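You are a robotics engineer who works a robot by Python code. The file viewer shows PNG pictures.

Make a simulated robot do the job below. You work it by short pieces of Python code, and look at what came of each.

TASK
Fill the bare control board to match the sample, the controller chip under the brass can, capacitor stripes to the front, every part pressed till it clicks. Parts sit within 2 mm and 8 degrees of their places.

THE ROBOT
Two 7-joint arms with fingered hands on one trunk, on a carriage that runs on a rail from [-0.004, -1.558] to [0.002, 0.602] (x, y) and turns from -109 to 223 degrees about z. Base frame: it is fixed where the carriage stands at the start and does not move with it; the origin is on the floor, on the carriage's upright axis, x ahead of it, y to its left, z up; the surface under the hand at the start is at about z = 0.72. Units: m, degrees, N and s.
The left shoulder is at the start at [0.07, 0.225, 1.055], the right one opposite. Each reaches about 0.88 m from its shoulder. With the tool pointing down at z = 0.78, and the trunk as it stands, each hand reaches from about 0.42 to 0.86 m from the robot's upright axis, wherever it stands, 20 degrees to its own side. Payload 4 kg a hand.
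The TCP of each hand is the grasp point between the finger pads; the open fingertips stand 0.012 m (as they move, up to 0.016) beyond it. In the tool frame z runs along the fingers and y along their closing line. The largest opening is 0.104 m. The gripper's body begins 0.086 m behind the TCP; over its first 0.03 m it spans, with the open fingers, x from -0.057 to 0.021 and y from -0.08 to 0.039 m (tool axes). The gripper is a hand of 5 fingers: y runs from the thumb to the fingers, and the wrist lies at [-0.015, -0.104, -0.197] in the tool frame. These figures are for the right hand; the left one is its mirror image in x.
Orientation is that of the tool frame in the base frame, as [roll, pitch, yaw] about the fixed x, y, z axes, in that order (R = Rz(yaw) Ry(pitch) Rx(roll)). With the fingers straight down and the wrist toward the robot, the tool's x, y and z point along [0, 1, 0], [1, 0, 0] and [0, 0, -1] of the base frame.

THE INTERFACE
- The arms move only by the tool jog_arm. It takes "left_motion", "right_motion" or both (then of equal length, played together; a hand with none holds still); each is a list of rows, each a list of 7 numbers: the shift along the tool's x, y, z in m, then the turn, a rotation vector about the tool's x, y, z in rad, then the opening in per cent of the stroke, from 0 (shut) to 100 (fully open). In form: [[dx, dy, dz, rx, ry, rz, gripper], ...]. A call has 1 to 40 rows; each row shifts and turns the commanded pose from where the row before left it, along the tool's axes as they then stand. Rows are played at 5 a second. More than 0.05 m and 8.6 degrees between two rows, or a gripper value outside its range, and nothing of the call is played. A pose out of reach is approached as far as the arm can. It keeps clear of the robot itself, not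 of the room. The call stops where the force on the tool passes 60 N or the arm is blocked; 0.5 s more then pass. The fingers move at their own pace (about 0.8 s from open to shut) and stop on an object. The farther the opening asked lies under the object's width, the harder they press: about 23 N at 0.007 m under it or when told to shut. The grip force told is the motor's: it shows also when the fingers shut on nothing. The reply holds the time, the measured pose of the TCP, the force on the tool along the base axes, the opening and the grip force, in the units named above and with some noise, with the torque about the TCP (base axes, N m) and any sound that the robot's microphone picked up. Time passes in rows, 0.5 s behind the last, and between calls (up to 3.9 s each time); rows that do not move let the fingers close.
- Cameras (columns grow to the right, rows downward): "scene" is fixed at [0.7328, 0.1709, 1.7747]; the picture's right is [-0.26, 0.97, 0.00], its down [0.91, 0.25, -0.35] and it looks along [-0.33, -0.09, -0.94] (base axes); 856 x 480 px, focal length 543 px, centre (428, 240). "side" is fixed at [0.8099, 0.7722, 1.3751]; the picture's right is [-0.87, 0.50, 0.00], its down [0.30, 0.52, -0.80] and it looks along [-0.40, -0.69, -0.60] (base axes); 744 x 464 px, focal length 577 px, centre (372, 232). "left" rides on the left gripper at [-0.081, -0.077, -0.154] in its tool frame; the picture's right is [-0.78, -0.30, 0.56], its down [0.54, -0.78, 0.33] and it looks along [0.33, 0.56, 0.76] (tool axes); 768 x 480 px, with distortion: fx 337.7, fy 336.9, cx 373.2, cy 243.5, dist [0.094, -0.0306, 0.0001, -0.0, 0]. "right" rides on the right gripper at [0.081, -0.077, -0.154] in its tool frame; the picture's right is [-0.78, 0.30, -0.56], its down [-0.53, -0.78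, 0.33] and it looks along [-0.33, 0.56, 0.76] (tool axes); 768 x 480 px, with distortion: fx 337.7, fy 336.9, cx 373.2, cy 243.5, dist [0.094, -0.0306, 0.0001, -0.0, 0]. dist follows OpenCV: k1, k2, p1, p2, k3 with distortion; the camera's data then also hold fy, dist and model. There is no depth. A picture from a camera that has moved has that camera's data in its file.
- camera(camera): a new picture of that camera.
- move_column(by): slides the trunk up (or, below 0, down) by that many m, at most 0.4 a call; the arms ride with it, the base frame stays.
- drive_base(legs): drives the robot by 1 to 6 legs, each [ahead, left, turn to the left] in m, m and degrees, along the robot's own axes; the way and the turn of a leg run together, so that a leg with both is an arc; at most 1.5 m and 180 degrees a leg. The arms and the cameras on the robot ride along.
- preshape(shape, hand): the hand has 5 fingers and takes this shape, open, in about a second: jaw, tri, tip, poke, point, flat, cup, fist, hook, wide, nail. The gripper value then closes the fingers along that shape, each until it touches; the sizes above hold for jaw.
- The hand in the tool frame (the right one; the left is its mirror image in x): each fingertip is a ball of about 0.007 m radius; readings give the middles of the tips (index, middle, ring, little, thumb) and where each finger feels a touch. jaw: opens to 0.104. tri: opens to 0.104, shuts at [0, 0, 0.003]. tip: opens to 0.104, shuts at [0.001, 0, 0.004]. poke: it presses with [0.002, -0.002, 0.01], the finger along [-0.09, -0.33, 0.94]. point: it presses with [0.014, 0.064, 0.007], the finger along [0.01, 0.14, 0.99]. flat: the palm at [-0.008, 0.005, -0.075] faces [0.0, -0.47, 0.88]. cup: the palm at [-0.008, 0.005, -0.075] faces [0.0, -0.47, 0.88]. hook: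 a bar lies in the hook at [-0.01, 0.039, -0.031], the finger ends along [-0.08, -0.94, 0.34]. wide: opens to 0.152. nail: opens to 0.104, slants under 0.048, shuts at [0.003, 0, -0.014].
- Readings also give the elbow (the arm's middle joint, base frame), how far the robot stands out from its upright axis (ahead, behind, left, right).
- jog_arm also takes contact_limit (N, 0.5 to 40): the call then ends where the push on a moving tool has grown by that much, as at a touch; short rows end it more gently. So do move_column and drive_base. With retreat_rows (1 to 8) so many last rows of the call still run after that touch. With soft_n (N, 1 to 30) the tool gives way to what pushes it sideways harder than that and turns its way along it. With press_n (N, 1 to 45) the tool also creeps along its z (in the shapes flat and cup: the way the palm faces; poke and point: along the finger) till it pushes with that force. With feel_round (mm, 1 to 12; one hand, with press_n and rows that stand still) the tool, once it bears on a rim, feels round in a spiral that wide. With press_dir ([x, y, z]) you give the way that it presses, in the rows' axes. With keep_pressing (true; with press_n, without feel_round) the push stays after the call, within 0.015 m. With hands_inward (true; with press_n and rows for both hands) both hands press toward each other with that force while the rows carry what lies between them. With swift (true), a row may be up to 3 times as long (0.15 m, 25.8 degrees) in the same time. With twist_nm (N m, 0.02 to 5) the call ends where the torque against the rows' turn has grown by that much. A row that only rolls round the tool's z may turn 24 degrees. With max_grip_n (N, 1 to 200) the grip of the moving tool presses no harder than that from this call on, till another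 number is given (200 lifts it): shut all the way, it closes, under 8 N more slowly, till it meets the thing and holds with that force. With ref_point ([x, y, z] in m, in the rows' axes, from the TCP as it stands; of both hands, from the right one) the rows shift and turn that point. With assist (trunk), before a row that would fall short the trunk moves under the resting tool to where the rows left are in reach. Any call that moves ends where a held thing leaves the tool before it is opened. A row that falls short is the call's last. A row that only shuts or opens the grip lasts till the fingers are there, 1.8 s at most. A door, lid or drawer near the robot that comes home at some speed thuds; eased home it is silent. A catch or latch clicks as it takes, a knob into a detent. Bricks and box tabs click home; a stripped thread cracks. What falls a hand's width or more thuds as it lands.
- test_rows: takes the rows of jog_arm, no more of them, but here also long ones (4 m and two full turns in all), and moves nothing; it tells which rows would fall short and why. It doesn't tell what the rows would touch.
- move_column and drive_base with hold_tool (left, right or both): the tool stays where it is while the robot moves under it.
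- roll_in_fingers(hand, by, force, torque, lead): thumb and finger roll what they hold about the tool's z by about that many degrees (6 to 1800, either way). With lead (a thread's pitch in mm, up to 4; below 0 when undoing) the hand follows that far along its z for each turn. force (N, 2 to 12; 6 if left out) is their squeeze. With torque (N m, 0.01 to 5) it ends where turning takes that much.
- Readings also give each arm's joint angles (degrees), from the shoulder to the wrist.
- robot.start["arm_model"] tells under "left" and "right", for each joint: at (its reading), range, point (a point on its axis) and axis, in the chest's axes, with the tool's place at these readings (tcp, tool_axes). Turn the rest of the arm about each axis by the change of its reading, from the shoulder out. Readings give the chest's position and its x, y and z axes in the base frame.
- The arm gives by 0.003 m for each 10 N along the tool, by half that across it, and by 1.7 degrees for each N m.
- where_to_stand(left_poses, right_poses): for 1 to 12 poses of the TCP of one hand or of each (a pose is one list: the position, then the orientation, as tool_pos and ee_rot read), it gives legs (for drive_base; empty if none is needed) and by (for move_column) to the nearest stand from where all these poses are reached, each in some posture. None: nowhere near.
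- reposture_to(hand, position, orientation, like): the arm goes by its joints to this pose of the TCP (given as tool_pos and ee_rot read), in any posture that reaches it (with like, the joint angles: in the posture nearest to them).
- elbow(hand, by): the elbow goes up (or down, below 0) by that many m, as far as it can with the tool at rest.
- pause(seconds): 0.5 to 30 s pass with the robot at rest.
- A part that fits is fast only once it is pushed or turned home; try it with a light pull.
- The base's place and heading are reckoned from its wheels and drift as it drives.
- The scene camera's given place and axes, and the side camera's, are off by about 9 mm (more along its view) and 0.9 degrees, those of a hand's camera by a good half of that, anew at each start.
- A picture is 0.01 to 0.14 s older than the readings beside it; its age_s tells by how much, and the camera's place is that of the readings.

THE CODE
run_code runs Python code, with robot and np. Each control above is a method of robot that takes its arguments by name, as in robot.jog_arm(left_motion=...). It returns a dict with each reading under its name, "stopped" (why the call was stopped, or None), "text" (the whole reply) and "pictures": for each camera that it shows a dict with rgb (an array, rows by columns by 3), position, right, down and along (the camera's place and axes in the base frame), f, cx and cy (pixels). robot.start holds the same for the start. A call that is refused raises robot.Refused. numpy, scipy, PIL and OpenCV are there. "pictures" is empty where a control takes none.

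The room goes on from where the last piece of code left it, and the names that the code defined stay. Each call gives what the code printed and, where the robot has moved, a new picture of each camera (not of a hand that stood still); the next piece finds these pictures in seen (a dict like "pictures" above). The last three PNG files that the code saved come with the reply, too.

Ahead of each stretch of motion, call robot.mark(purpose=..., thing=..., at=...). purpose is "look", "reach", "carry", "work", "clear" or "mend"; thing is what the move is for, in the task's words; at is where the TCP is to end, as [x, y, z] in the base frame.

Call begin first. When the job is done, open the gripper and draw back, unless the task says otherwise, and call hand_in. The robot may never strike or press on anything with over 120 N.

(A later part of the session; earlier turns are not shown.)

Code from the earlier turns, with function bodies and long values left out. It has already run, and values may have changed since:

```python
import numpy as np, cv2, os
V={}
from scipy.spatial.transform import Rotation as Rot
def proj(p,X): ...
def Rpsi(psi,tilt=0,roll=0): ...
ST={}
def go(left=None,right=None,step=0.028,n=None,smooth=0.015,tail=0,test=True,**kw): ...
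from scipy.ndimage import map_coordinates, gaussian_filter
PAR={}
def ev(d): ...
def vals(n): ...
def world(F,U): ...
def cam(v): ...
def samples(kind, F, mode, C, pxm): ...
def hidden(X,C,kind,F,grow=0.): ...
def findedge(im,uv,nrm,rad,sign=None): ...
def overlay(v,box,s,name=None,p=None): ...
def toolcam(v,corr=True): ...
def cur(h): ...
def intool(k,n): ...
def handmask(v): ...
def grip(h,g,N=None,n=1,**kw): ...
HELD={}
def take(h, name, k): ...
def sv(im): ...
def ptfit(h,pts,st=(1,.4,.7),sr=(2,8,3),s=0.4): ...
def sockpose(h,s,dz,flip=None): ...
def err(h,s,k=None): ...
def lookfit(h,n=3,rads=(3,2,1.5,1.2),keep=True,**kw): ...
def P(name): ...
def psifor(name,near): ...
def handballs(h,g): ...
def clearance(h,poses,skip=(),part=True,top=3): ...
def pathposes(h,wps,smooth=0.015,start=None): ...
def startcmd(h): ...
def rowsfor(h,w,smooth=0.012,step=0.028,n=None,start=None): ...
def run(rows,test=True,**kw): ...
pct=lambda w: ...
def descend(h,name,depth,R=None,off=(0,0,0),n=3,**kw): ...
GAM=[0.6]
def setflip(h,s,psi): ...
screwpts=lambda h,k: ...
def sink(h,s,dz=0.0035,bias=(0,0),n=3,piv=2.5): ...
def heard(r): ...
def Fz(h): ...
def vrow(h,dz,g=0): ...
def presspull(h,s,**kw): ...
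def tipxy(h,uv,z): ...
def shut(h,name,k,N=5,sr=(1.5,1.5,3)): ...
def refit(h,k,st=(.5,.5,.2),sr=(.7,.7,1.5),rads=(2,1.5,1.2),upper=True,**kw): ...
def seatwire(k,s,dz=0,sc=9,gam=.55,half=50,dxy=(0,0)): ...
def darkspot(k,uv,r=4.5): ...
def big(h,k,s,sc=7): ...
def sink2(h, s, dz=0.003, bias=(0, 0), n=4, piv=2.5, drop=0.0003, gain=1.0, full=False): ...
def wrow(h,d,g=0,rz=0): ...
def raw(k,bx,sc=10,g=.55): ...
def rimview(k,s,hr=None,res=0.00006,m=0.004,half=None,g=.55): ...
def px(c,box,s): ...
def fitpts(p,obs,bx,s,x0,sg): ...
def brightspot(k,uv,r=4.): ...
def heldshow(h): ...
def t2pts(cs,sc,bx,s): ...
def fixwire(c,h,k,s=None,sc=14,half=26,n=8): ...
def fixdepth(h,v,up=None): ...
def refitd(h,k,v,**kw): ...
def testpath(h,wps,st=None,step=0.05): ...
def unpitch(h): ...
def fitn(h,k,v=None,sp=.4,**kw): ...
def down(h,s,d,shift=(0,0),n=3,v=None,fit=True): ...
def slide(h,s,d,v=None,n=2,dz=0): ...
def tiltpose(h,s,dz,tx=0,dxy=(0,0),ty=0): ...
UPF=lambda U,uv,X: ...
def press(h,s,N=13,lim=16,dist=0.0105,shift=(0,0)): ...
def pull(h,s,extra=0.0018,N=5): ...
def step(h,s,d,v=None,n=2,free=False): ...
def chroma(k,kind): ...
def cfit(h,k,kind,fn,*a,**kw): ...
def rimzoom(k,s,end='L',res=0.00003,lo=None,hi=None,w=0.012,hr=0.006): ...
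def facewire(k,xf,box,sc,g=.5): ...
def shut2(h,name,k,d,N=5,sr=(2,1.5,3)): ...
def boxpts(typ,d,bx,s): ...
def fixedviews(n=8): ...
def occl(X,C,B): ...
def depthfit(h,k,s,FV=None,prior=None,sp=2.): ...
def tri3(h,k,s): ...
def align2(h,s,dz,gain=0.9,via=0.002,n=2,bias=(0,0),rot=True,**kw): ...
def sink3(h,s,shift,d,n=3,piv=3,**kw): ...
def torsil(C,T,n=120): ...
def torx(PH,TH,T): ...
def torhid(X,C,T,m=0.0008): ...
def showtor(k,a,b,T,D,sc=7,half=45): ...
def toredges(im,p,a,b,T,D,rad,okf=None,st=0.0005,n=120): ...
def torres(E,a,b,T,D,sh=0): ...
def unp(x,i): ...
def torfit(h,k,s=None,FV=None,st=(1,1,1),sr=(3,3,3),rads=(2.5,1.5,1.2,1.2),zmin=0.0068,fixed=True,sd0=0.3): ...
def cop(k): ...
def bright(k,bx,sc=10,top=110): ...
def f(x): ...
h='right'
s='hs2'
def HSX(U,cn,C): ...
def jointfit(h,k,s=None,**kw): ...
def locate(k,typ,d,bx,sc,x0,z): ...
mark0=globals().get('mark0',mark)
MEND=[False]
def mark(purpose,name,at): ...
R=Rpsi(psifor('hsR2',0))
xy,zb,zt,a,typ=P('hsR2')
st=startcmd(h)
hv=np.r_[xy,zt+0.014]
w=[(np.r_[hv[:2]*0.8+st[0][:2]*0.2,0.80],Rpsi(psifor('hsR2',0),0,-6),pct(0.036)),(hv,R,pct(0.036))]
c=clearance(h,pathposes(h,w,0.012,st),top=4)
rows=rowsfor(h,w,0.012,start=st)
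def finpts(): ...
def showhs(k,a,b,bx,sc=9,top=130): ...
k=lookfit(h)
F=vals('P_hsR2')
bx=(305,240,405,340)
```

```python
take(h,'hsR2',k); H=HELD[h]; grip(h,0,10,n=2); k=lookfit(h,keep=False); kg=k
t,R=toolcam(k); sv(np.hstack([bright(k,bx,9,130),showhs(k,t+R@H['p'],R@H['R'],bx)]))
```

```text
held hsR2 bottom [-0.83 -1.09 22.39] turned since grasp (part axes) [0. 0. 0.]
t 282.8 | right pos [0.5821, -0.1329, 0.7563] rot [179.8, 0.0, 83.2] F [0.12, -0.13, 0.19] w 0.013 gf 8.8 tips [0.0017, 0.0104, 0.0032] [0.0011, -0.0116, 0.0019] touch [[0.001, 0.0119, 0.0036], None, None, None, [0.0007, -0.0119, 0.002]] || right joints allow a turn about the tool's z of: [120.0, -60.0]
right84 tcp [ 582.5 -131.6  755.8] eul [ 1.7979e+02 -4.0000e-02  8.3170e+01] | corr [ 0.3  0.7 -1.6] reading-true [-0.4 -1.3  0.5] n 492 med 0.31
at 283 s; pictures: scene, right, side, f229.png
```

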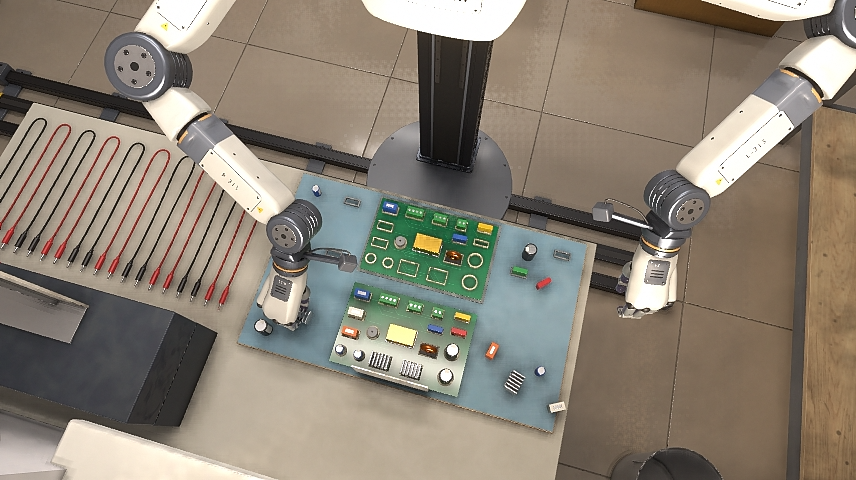

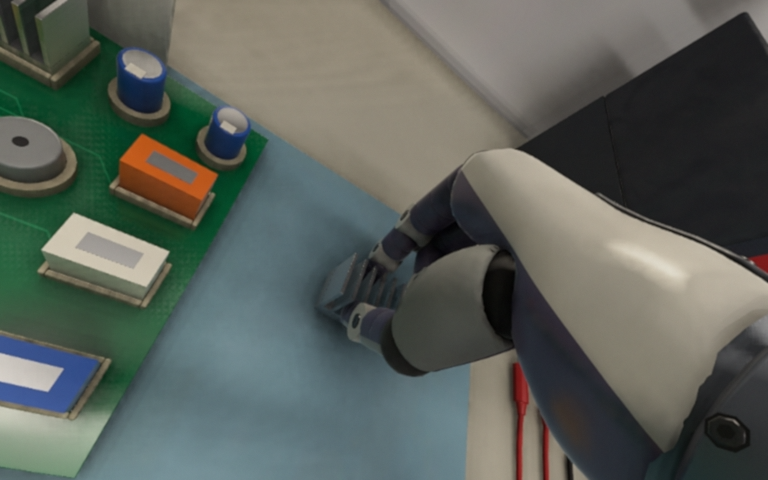

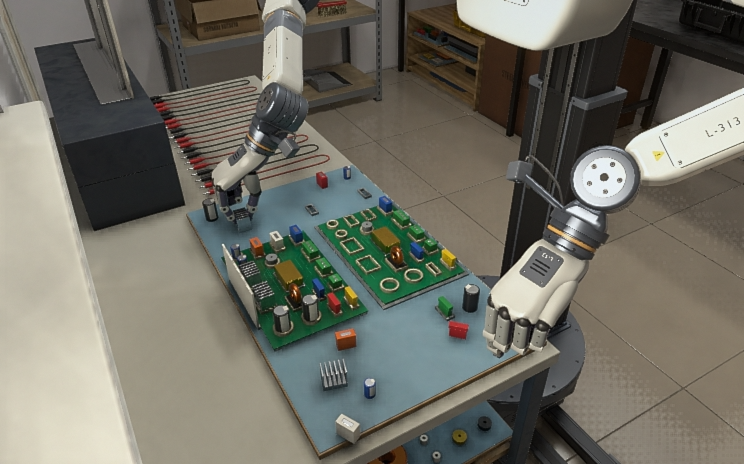

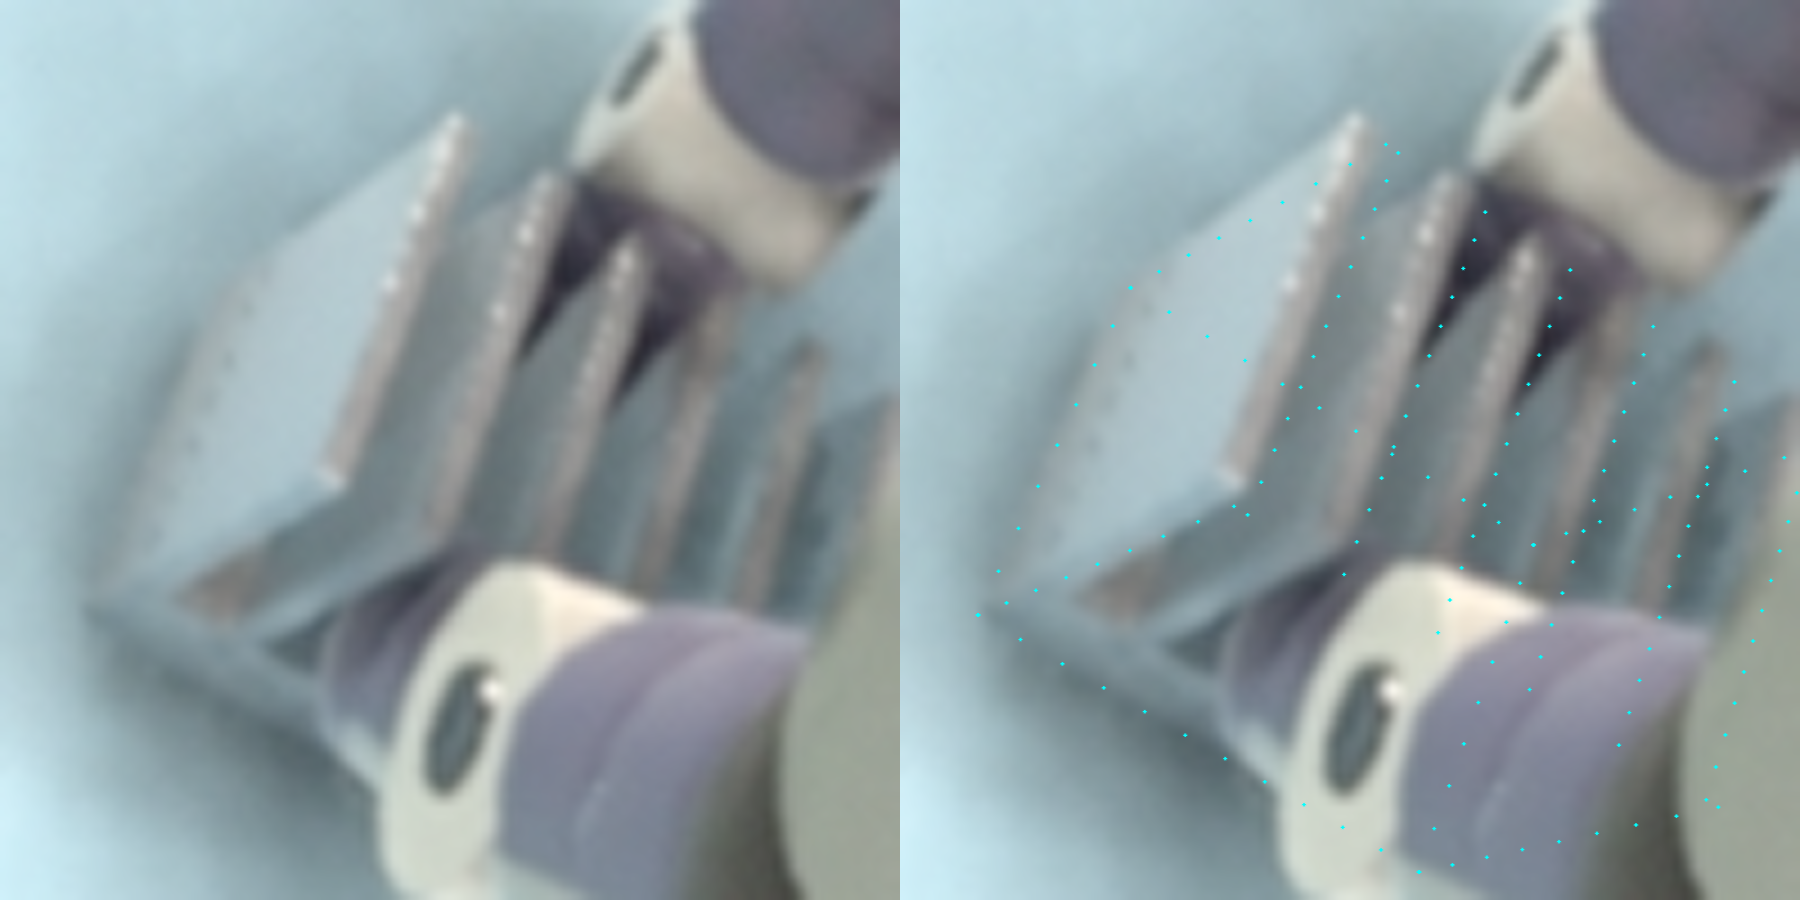

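```python
MEND[0]=False
t,R=cur(h); R2=Rpsi(-3)
w=[(t+[0,0,0.022],R,0),(t+[-0.022,0.026,0.042],R2,0)]
clearance(h,pathposes(h,w,0.012)[3:])
mark('carry','hsR2',sockpose(h,s,0.012)[0]); r=go(right=w,smooth=0.012,step=0.015,tail=2)
k=lookfit(h,keep=False); t,R=toolcam(k); sv(np.hstack([bright(kg,bx,9,130),bright(k,bx,9,130)]))
```

```text
clearance right [(2.5, 'mat', (0, 29)), (25.9, 'P_lcapR', (0, 14)), (46.2, 'S_white', (47, 35))]
t 284.3 | right pos [0.5591, -0.1052, 0.7978] rot [-179.9, 0.1, 86.7] F [-0.32, -0.02, -0.42] w 0.0129 gf 8.8 tips [0.0026, 0.0109, 0.0036] [0.0011, -0.0116, 0.0019] touch [[-0.0002, 0.0121, 0.004], None, None, None, [0.0012, -0.0114, 0.0022]] || right joints allow a turn about the tool's z of: [130.0, -50.0]
right85 tcp [ 560.1 -104.3  797.8] eul [-179.85    0.24   86.75] | corr [ 0.6  0.1 -0.6] reading-true [-1.  -0.9 -0. ] n 571 med 0.29
at 284 s; pictures: scene, right, side, f230.png
```

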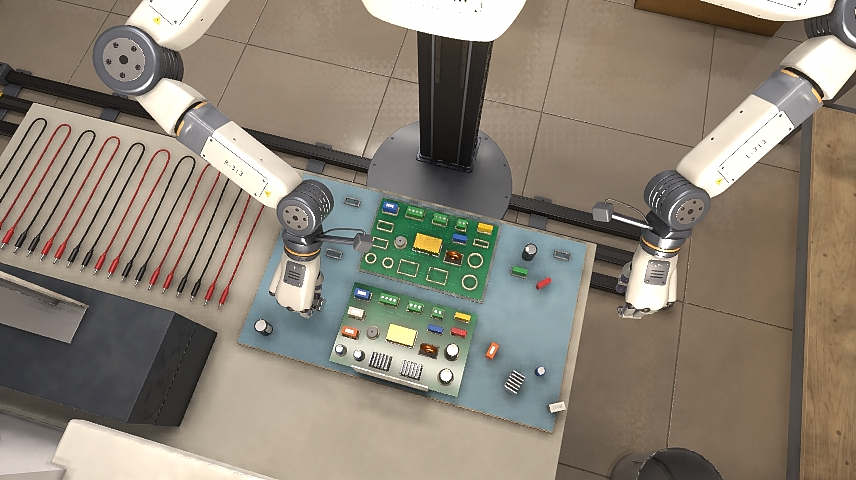

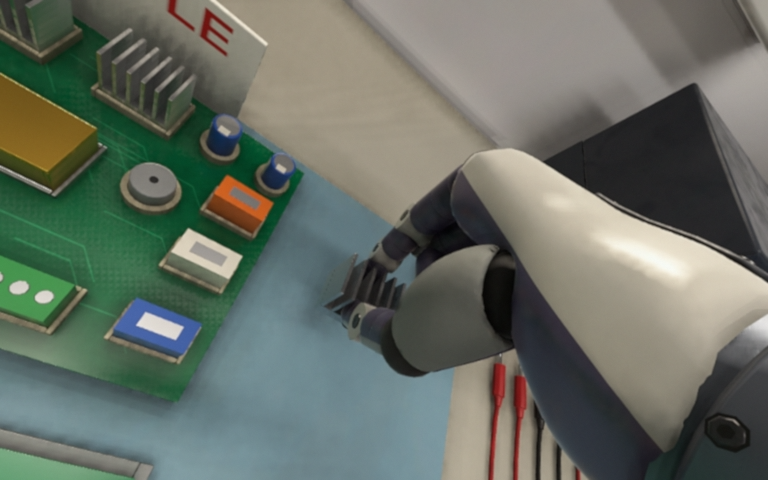

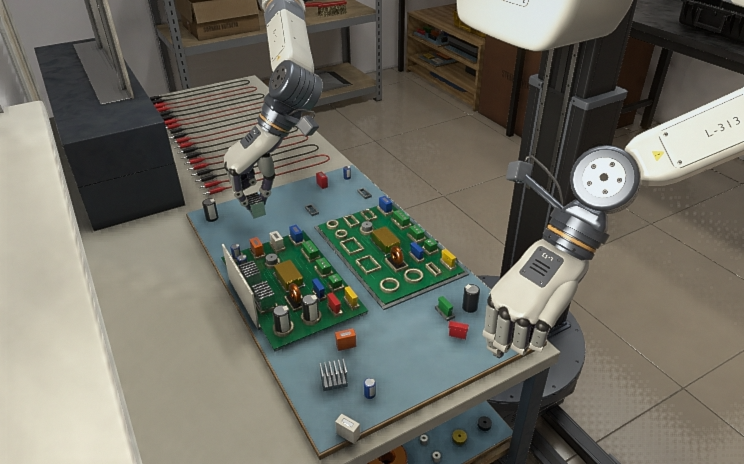

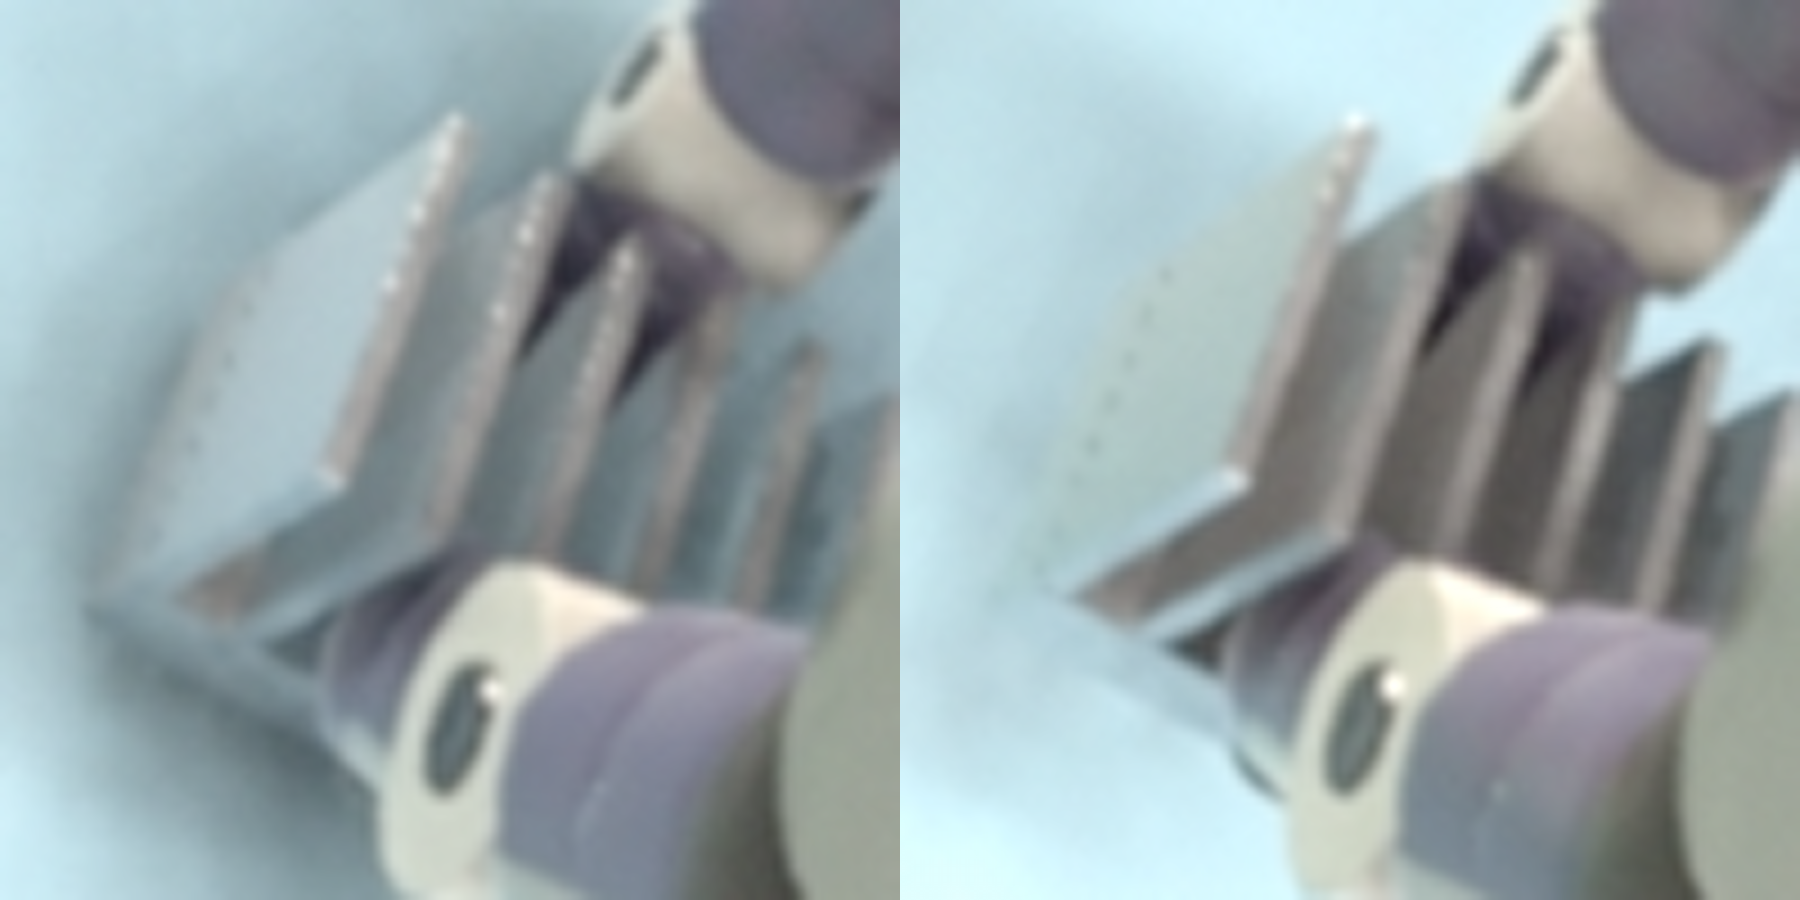

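```python
HS=dict(L=0.034,W=0.024,H=0.031,hb=0.007,th=0.0018)
def hsboxes(G):
    xs=np.linspace(-G['L']/2+G['th']/2,G['L']/2-G['th']/2,6)
    return [np.array([0,0,0,0,G['L'],G['W'],G['hb']])]+[np.array([x_,0,G['hb'],0,G['th'],G['W'],G['H']-G['hb']]) for x_ in xs]
def hsedges(im,p,a,b,G,rad,okf,st=0.0006):
    C=b.T@(p['position']-a); Bs=hsboxes(G); out=[]
    for i,F in enumerate(Bs):
        U,T=samples('box',F,'notop' if i==0 else 'nobot',C,st); X=world(F,U); ok=np.ones(len(X),bool)
        for j,F2 in enumerate(Bs):
            if j!=i: ok&=~hidden(X,C,'box',F2,-.0002)
        uv=proj(p,X@b.T+a); tg=proj(p,world(F,U+1e-3*T)@b.T+a)-uv; tg/=np.linalg.norm(tg,axis=1,keepdims=True); nr=np.c_[tg[:,1],-tg[:,0]]
        ok&=okf(X@b.T+a,uv); off,Gm=findedge(im,uv,nr,rad); ok&=Gm>2.5
        out.append((i,U[ok],(uv+nr*off[:,None])[ok],nr[ok],np.minimum(1,Gm[ok]/13)))
    return out
def hsres(E,p,a,b,G):
    Bs=hsboxes(G); return np.concatenate([((proj(p,world(Bs[i],U)@b.T+a)-Q)*N).sum(1) for i,U,Q,N,W in E])
def showhs2(k,a,b,bx,sc=9,top=160,G=None):
    G=G or HS; o=bright(k,bx,sc,top); p=cam(k); C=b.T@(p['position']-a); Bs=hsboxes(G)
    for i,F in enumerate(Bs):
        U,T=samples('box',F,'notop' if i==0 else 'nobot',C,0.0012); X=world(F,U); ok=np.ones(len(X),bool)
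        for j,F2 in enumerate(Bs):
            if j!=i: ok&=~hidden(X,C,'box',F2,-.0002)
        for u in proj(p,X[ok]@b.T+a): cv2.circle(o,tuple(np.round(((u-bx[:2]+.5)*sc-.5)*16).astype(int)),18,(0,255,255),-1,cv2.LINE_AA,4)
    return o
# geometry from the two views of the free-standing part
F=vals('P_hsR2'); ks=['right82','right83']; ims={k_:gaussian_filter(255*(V[k_]['f32']/255)**GAM[0],(.5,.5,0)) for k_ in ks}; keys=['L','W','H','hb','th']
x=np.r_[[HS[q] for q in keys],np.zeros(8)]; x0_=x.copy(); sg=np.r_[.0003,.0003,.0006,.002,.0005,[.0007,.0007,.0004,.02]*2]
def unp(x,i): return F[:3]+x[5+4*i:8+4*i],Rot.from_euler('z',F[3]+x[8+4*i]).as_matrix(),dict(zip(keys,x[:5]))
for rad in (1.5,1.2,1.2,1.0):
    Es=[hsedges(ims[k_],cam(k_),*unp(x,i),rad,lambda X,uv,M=handmask(k_):M[uv[:,1].astype(int),uv[:,0].astype(int)]==0) for i,k_ in enumerate(ks)]; W=np.concatenate([e[4] for E in Es for e in E])
    rr=lambda x:np.concatenate([hsres(E,cam(ks[i]),*unp(x,i)) for i,E in enumerate(Es)])
    for it in range(3):
        r_=rr(x); J=np.stack([(rr(x+1e-6*np.eye(len(x))[i])-r_)/1e-6 for i in range(len(x))],1); w_=W**2/.49/(1+(r_/(.3*rad))**2); Hs=J.T@(J*w_[:,None])+np.diag(1/sg**2); x=x-np.linalg.solve(Hs,J.T@(w_*r_)+(x-x0_)/sg**2)
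print(np.round(x*1000,2),len(r_),np.median(np.abs(r_)))
a_,b_,G=unp(x,1); sv(showhs2('right83',a_,b_,bx,9,130,G))
```

```text
[ 3.407e+01  2.384e+01  3.124e+01  7.000e+00  2.110e+00  5.000e-02
 -2.000e-02  7.000e-02  1.400e-01  3.000e-02  5.000e-02 -7.000e-02
  4.800e-01] 639 0.15602153587282555
at 284 s; pictures: f231.png
```

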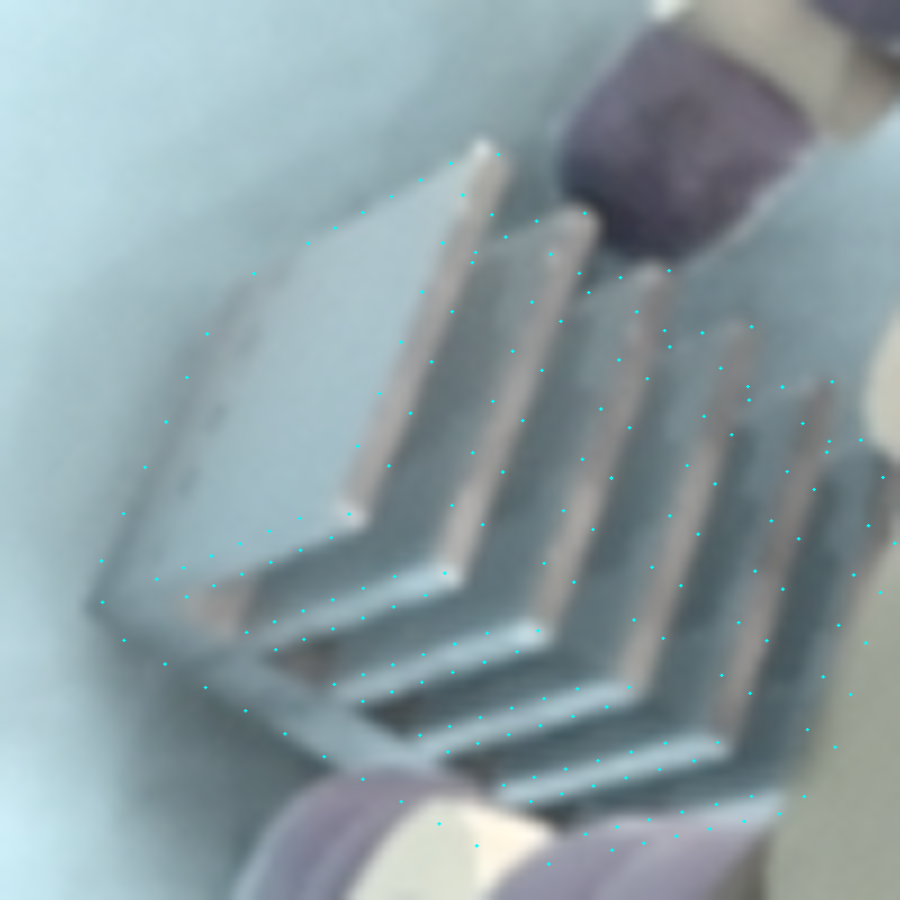

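```python
HS=dict(L=0.034,W=0.0239,H=0.0312,hb=0.007,th=0.0021)
def hsfit(h,k,s=None,FV=None,st=(1,1,1),sr=(3,3,3),rads=(1.5,1.2,1.0,1.0),zmin=0.0068,fixed=True,bx=None):
    FV=(FV or fixedviews()) if fixed else {}; H=HELD[h]; t,R=toolcam(k); piv=np.array([0,0,0.0035]); p0,R0=H['p'],H['R']
    B=handballs(h,ST[h+'_gripper_width']+0.003); B=np.c_[t+B[:,:3]@R.T,B[:,3]]; M=handmask(k)
    sg=np.r_[np.array(st)/1000,np.radians(sr)]; x=np.zeros(6)
    def pose(x): dR=Rot.from_rotvec(x[3:6]).as_matrix(); return t+R@(piv+dR@(p0-piv)+x[:3]),R@dR@R0
    imh=gaussian_filter(255*(V[k]['f32']/255)**GAM[0],(.5,.5,0)); ph=cam(k); imf={cn:(gaussian_filter(255*(g['f32']/255)**GAM[0],(.5,.5,0)),p) for cn,(g,p) in FV.items()}
    Fb=np.array([0,0,0,0,HS['L'],HS['W'],HS['H']])
    for rad in rads:
        a,b=pose(x); E=hsedges(imh,ph,a,b,HS,rad,lambda X,uv:(M[uv[:,1].astype(int),uv[:,0].astype(int)]==0)&(X[:,2]>PAR['z.board']+zmin)); D=[]
        for cn,(im,p) in imf.items():
            C=b.T@(p['position']-a); U,T=samples('box',Fb,'all',C,0.0008); X=world(Fb,U); Xw=X@b.T+a; uv=proj(p,Xw); tg=proj(p,world(Fb,U+1e-3*T)@b.T+a)-uv; tg/=np.linalg.norm(tg,axis=1,keepdims=True); nr=np.c_[tg[:,1],-tg[:,0]]
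            ok=~occl(Xw,p['position'],B)&(Xw[:,2]>PAR['z.board']+zmin)&HSX(U,cn,C); off,G=findedge(im,uv,nr,rad); ok&=G>3; D.append((p,X[ok],(uv+nr*off[:,None])[ok],nr[ok],np.minimum(1,G[ok]/13)))
        W=np.concatenate([e[4] for e in E]+[d[4] for d in D])
        def rr(x): a,b=pose(x); return np.concatenate([hsres(E,ph,a,b,HS)]+[((proj(p,X@b.T+a)-Q)*N).sum(1) for p,X,Q,N,_ in D])
        for it in range(3):
            r=rr(x); J=np.stack([(rr(x+1e-6*np.eye(6)[i])-r)/1e-6 for i in range(6)],1); w=W**2/0.7**2/(1+(r/(0.3*rad))**2)
            Hs=J.T@(J*w[:,None])+np.diag(1/sg**2); x=x-np.linalg.solve(Hs,J.T@(w*r)+x/sg**2)
    sd=np.sqrt(np.diag(np.linalg.inv(Hs))); a,b=pose(x); H['p'],H['R']=R.T@(a-t),R.T@b
    print('hsfit d',np.round(x[:3]*1000,2),np.round(np.degrees(x[3:6]),1),'sd',np.round(sd[:3]*1000,2),np.round(np.degrees(sd[3:6]),1),'n',len(r),[len(d[4]) for d in D],'med',round(np.median(np.abs(r)),2)); heldshow(h)
    if s: err(h,s,k)
    return showhs2(k,a,b,bx or ((305,240,405,340) if h=='right' else (345,240,445,340)),9,200)
def jointfit(h,k,s=None,**kw):
    if HELD[h]['typ']=='hs':
        kw={a:b for a,b in kw.items() if a in('st','sr','zmin','FV')}; sv(hsfit(h,k,s,**kw)); return
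    return jointfit1(h,k,s,**kw)
xs=np.linspace(-0.017+0.00105,0.017-0.00105,6)[::-1]; sgn=np.sign(H['R'][1,1])
fp=lambda i,side,z=0.0312,dx=0:np.array([xs[i]+dx,side*sgn*0.012,z])
pts=[(fp(0,1),px((462,122),bx,9)),(fp(0,-1),px((338,478),bx,9)),(fp(1,-1),px((445,530),bx,9)),(fp(4,1),px((812,343),bx,9)),(fp(0,-1,0.007,-0.00105),px((162,600),bx,9)),(fp(1,-1,0.007,0.00105),px((228,637),bx,9))]
ptfit(h,pts,st=(2,2,1),sr=(6,8,5)); sv(hsfit(h,k,s)); sv(fixwire('side',h,k,sc=14,half=26))
```

```text
res [ 0.8  0.3  0.2 -0.2 -0.7  0.1  0.3 -0.8 -0.   0.5 -0.5  0. ] [0.51 1.81 1.12]
held hsR2 bottom [-1.36 -0.39 23.34] turned since grasp (part axes) [3.5 3.1 1.3]
hsfit d [ 0.85 -1.27 -1.89] [-1.  -0.2  1. ] sd [0.12 0.14 0.24] [0.6 0.4 0.3] n 295 [53, 73] med 0.21
held hsR2 bottom [-0.57 -1.34 21.45] turned since grasp (part axes) [2.5 3.2 0.2]
>> hs2: bottom - socket (mm) [ 122.19 -145.52   35.58] rot [-3.4  2.9 -3.1]
at 284 s; pictures: f232.png, f233.png
```

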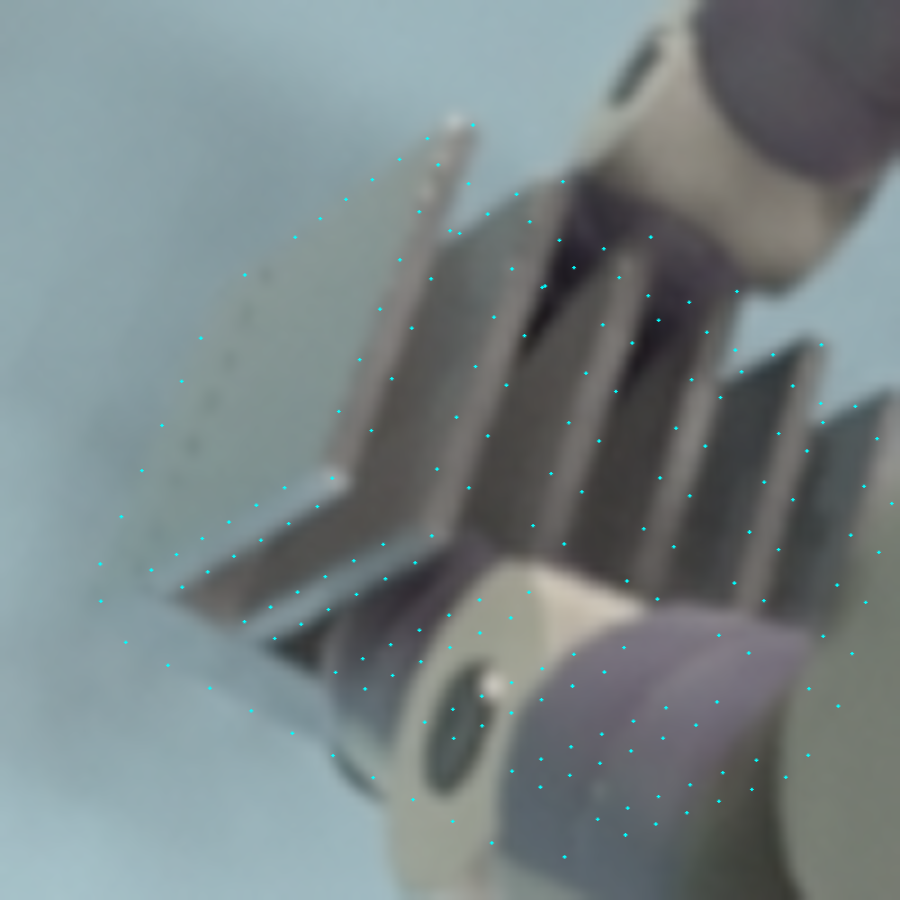

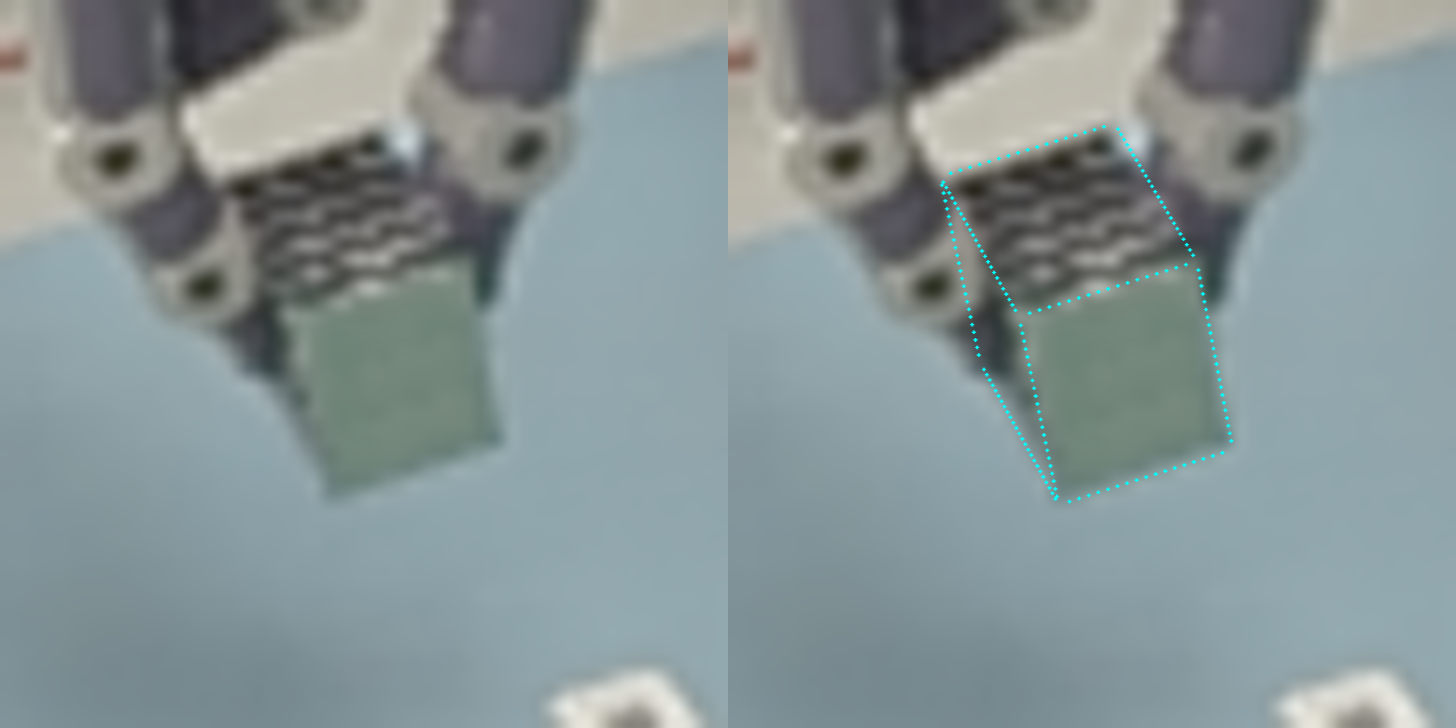

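```python
setflip(h,s,0)
t,R0=cur(h); p,R=sockpose(h,s,0.0115); d=np.r_[p[:2]-t[:2],0]; d/=np.linalg.norm(d)
w=[(t+d*0.03+[0,0,0.003],R0,0),(np.r_[p[:2]-d[:2]*0.015,0.80],R,0),(np.r_[p[:2],p[2]+0.012],R,0),(p,R,0)]
c=clearance(h,pathposes(h,w,0.012))
if c>4:
    mark('carry','hsR2',p); r=go(right=w,smooth=0.012,step=0.022,tail=2)
    if not r['stopped']:
        k=lookfit(h); jointfit(h,k,s,st=(.7,.7,.7),sr=(2,2,2)); sv(tri3(h,k,s))
```

```text
flip 0 psi at socket -0.1
clearance right [(11.1, 'S_bluer', (19, 33)), (14.4, 'S_white', (12, 33)), (17.2, 'B_can', (50, 6))]
t 286.9 | right pos [0.4358, 0.0378, 0.7738] rot [177.4, -3.3, 89.8] F [-0.19, -0.01, -0.48] w 0.0129 gf 8.9 tips [0.0026, 0.0109, 0.0036] [0.0011, -0.0116, 0.0019] touch [[0.0005, 0.0116, 0.0043], None, None, None, [0.0015, -0.0119, 0.0024]] || right joints allow a turn about the tool's z of: [90.0, -220.0]
right86 tcp [435.9  38.8 774.6] eul [177.35  -3.3   89.91] | corr [0.8 0.5 1.4] reading-true [-0.1 -1.  -0.8] n 1588 med 0.2
hsfit d [-0.03  0.15  0.46] [ 0.   0.5 -0.4] sd [0.11 0.13 0.24] [0.4 0.3 0.2] n 305 [51, 71] med 0.26
held hsR2 bottom [-0.45 -1.19 21.91] turned since grasp (part axes) [2.5 2.7 0.6]
>> hs2: bottom - socket (mm) [-0.76 -0.97 11.99] rot [0.5 0.  0.4]
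at 287 s; pictures: scene, right, side, f234.png, f235.png
```

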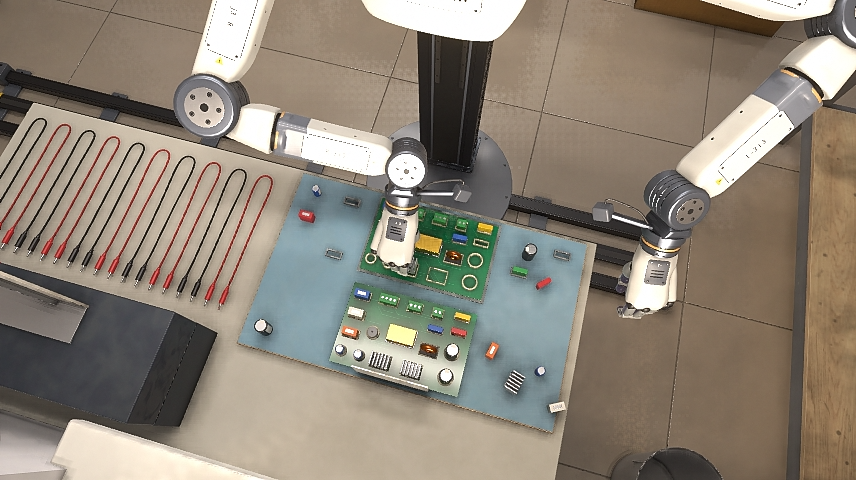

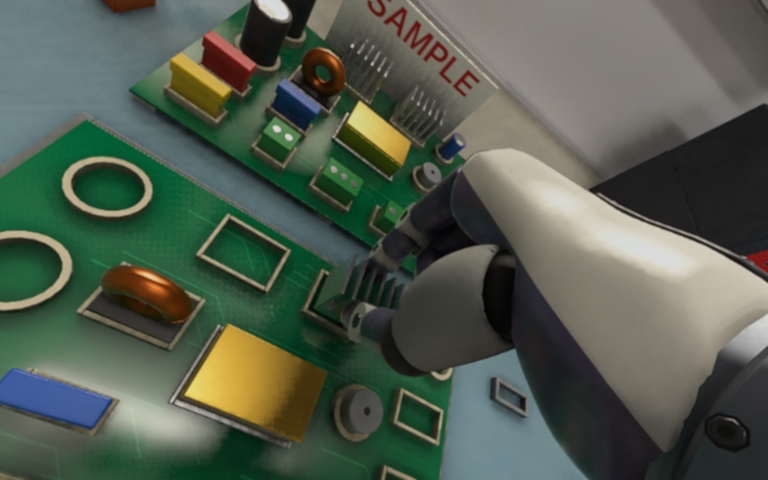

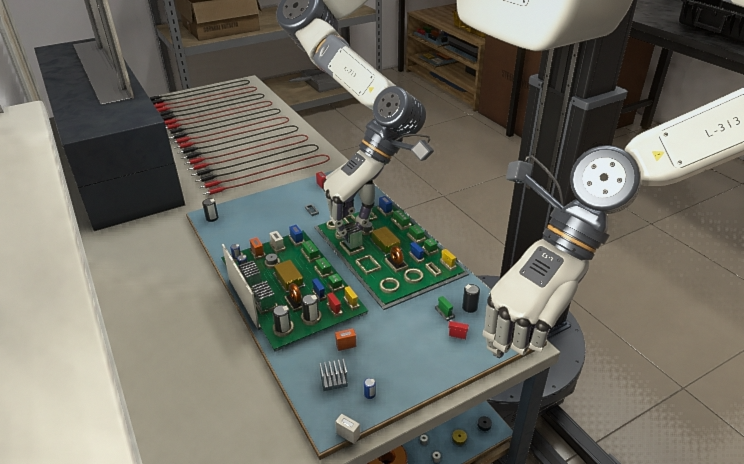

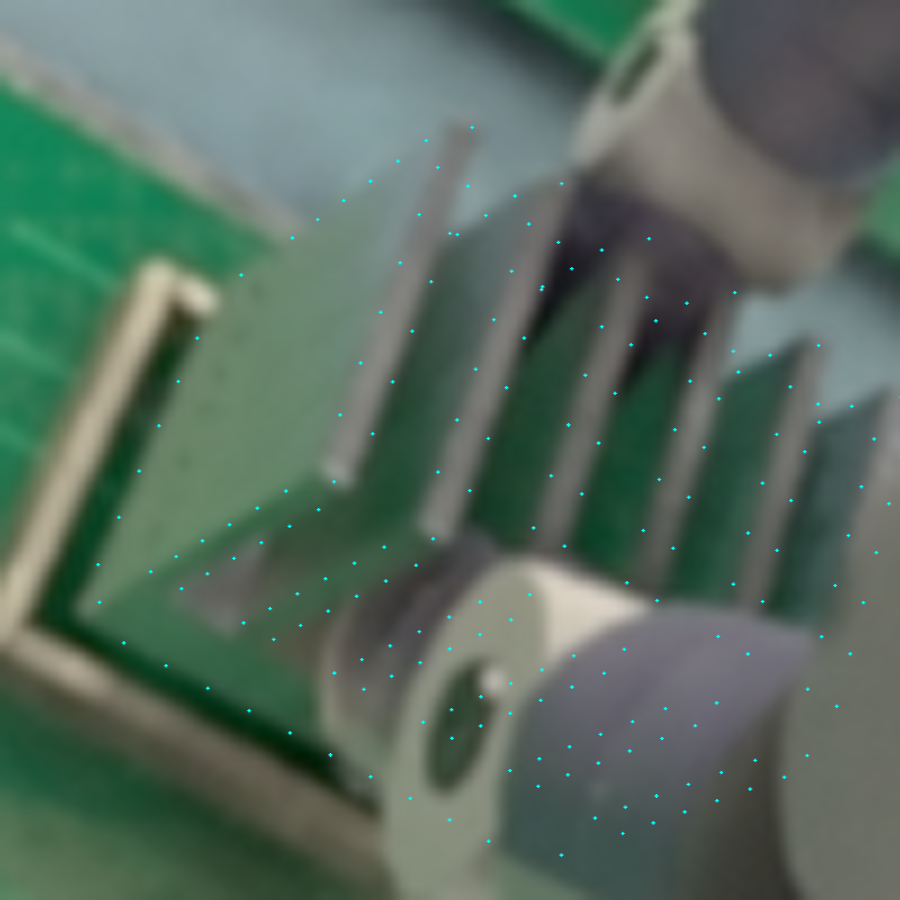

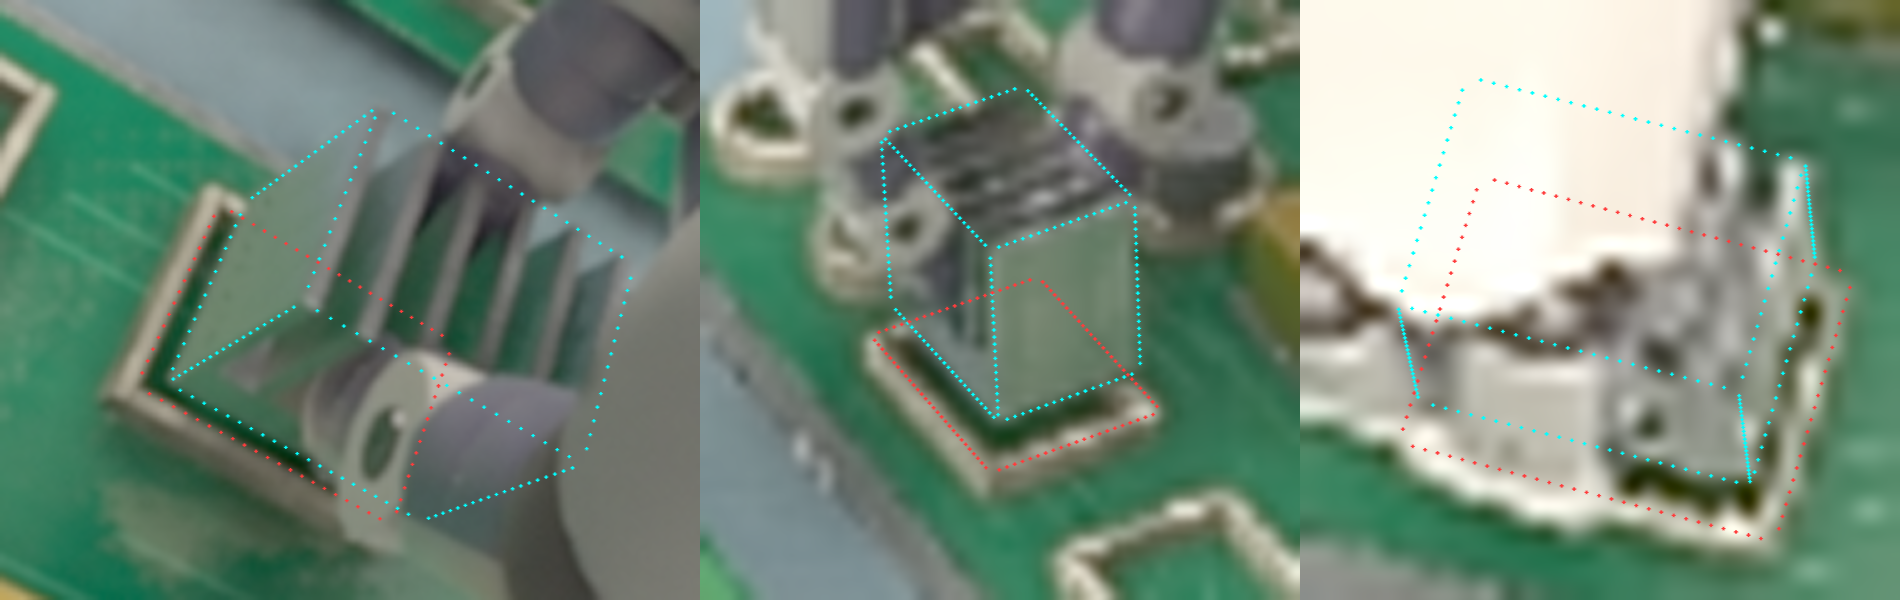

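```python
k=align2(h,s,0.0073,st=(.4,.4,.4),sr=(1,1,1),zmin=0.009)
```

```text
t 287.8 | right pos [0.4359, 0.0397, 0.7689] rot [177.4, -3.3, 89.8] F [0.3, 0.02, -0.35] w 0.0129 gf 8.5 tips [0.0026, 0.0109, 0.0036] [0.0011, -0.0116, 0.0019] touch [[0.0004, 0.0126, 0.004], None, None, None, [0.0014, -0.0123, 0.0014]] || right joints allow a turn about the tool's z of: [90.0, -220.0]
right87 tcp [436.6  39.9 769.6] eul [177.35  -3.27  89.9 ] | corr [-0.8  0.1  0. ] reading-true [-0.7 -0.2 -0.7] n 1530 med 0.19
hsfit d [-0.12  0.11 -0.05] [ 0.4 -0.6  0.3] sd [0.11 0.16 0.22] [0.6 0.3 0.2] n 243 [38, 48] med 0.23
held hsR2 bottom [-0.75 -1.19 21.85] turned since grasp (part axes) [2.9 3.3 0.4]
>> hs2: bottom - socket (mm) [-0.04 -0.28  7.03] rot [-0.1  0.4  0.1]
at 288 s; pictures: scene, right, side, f236.png, f237.png
```

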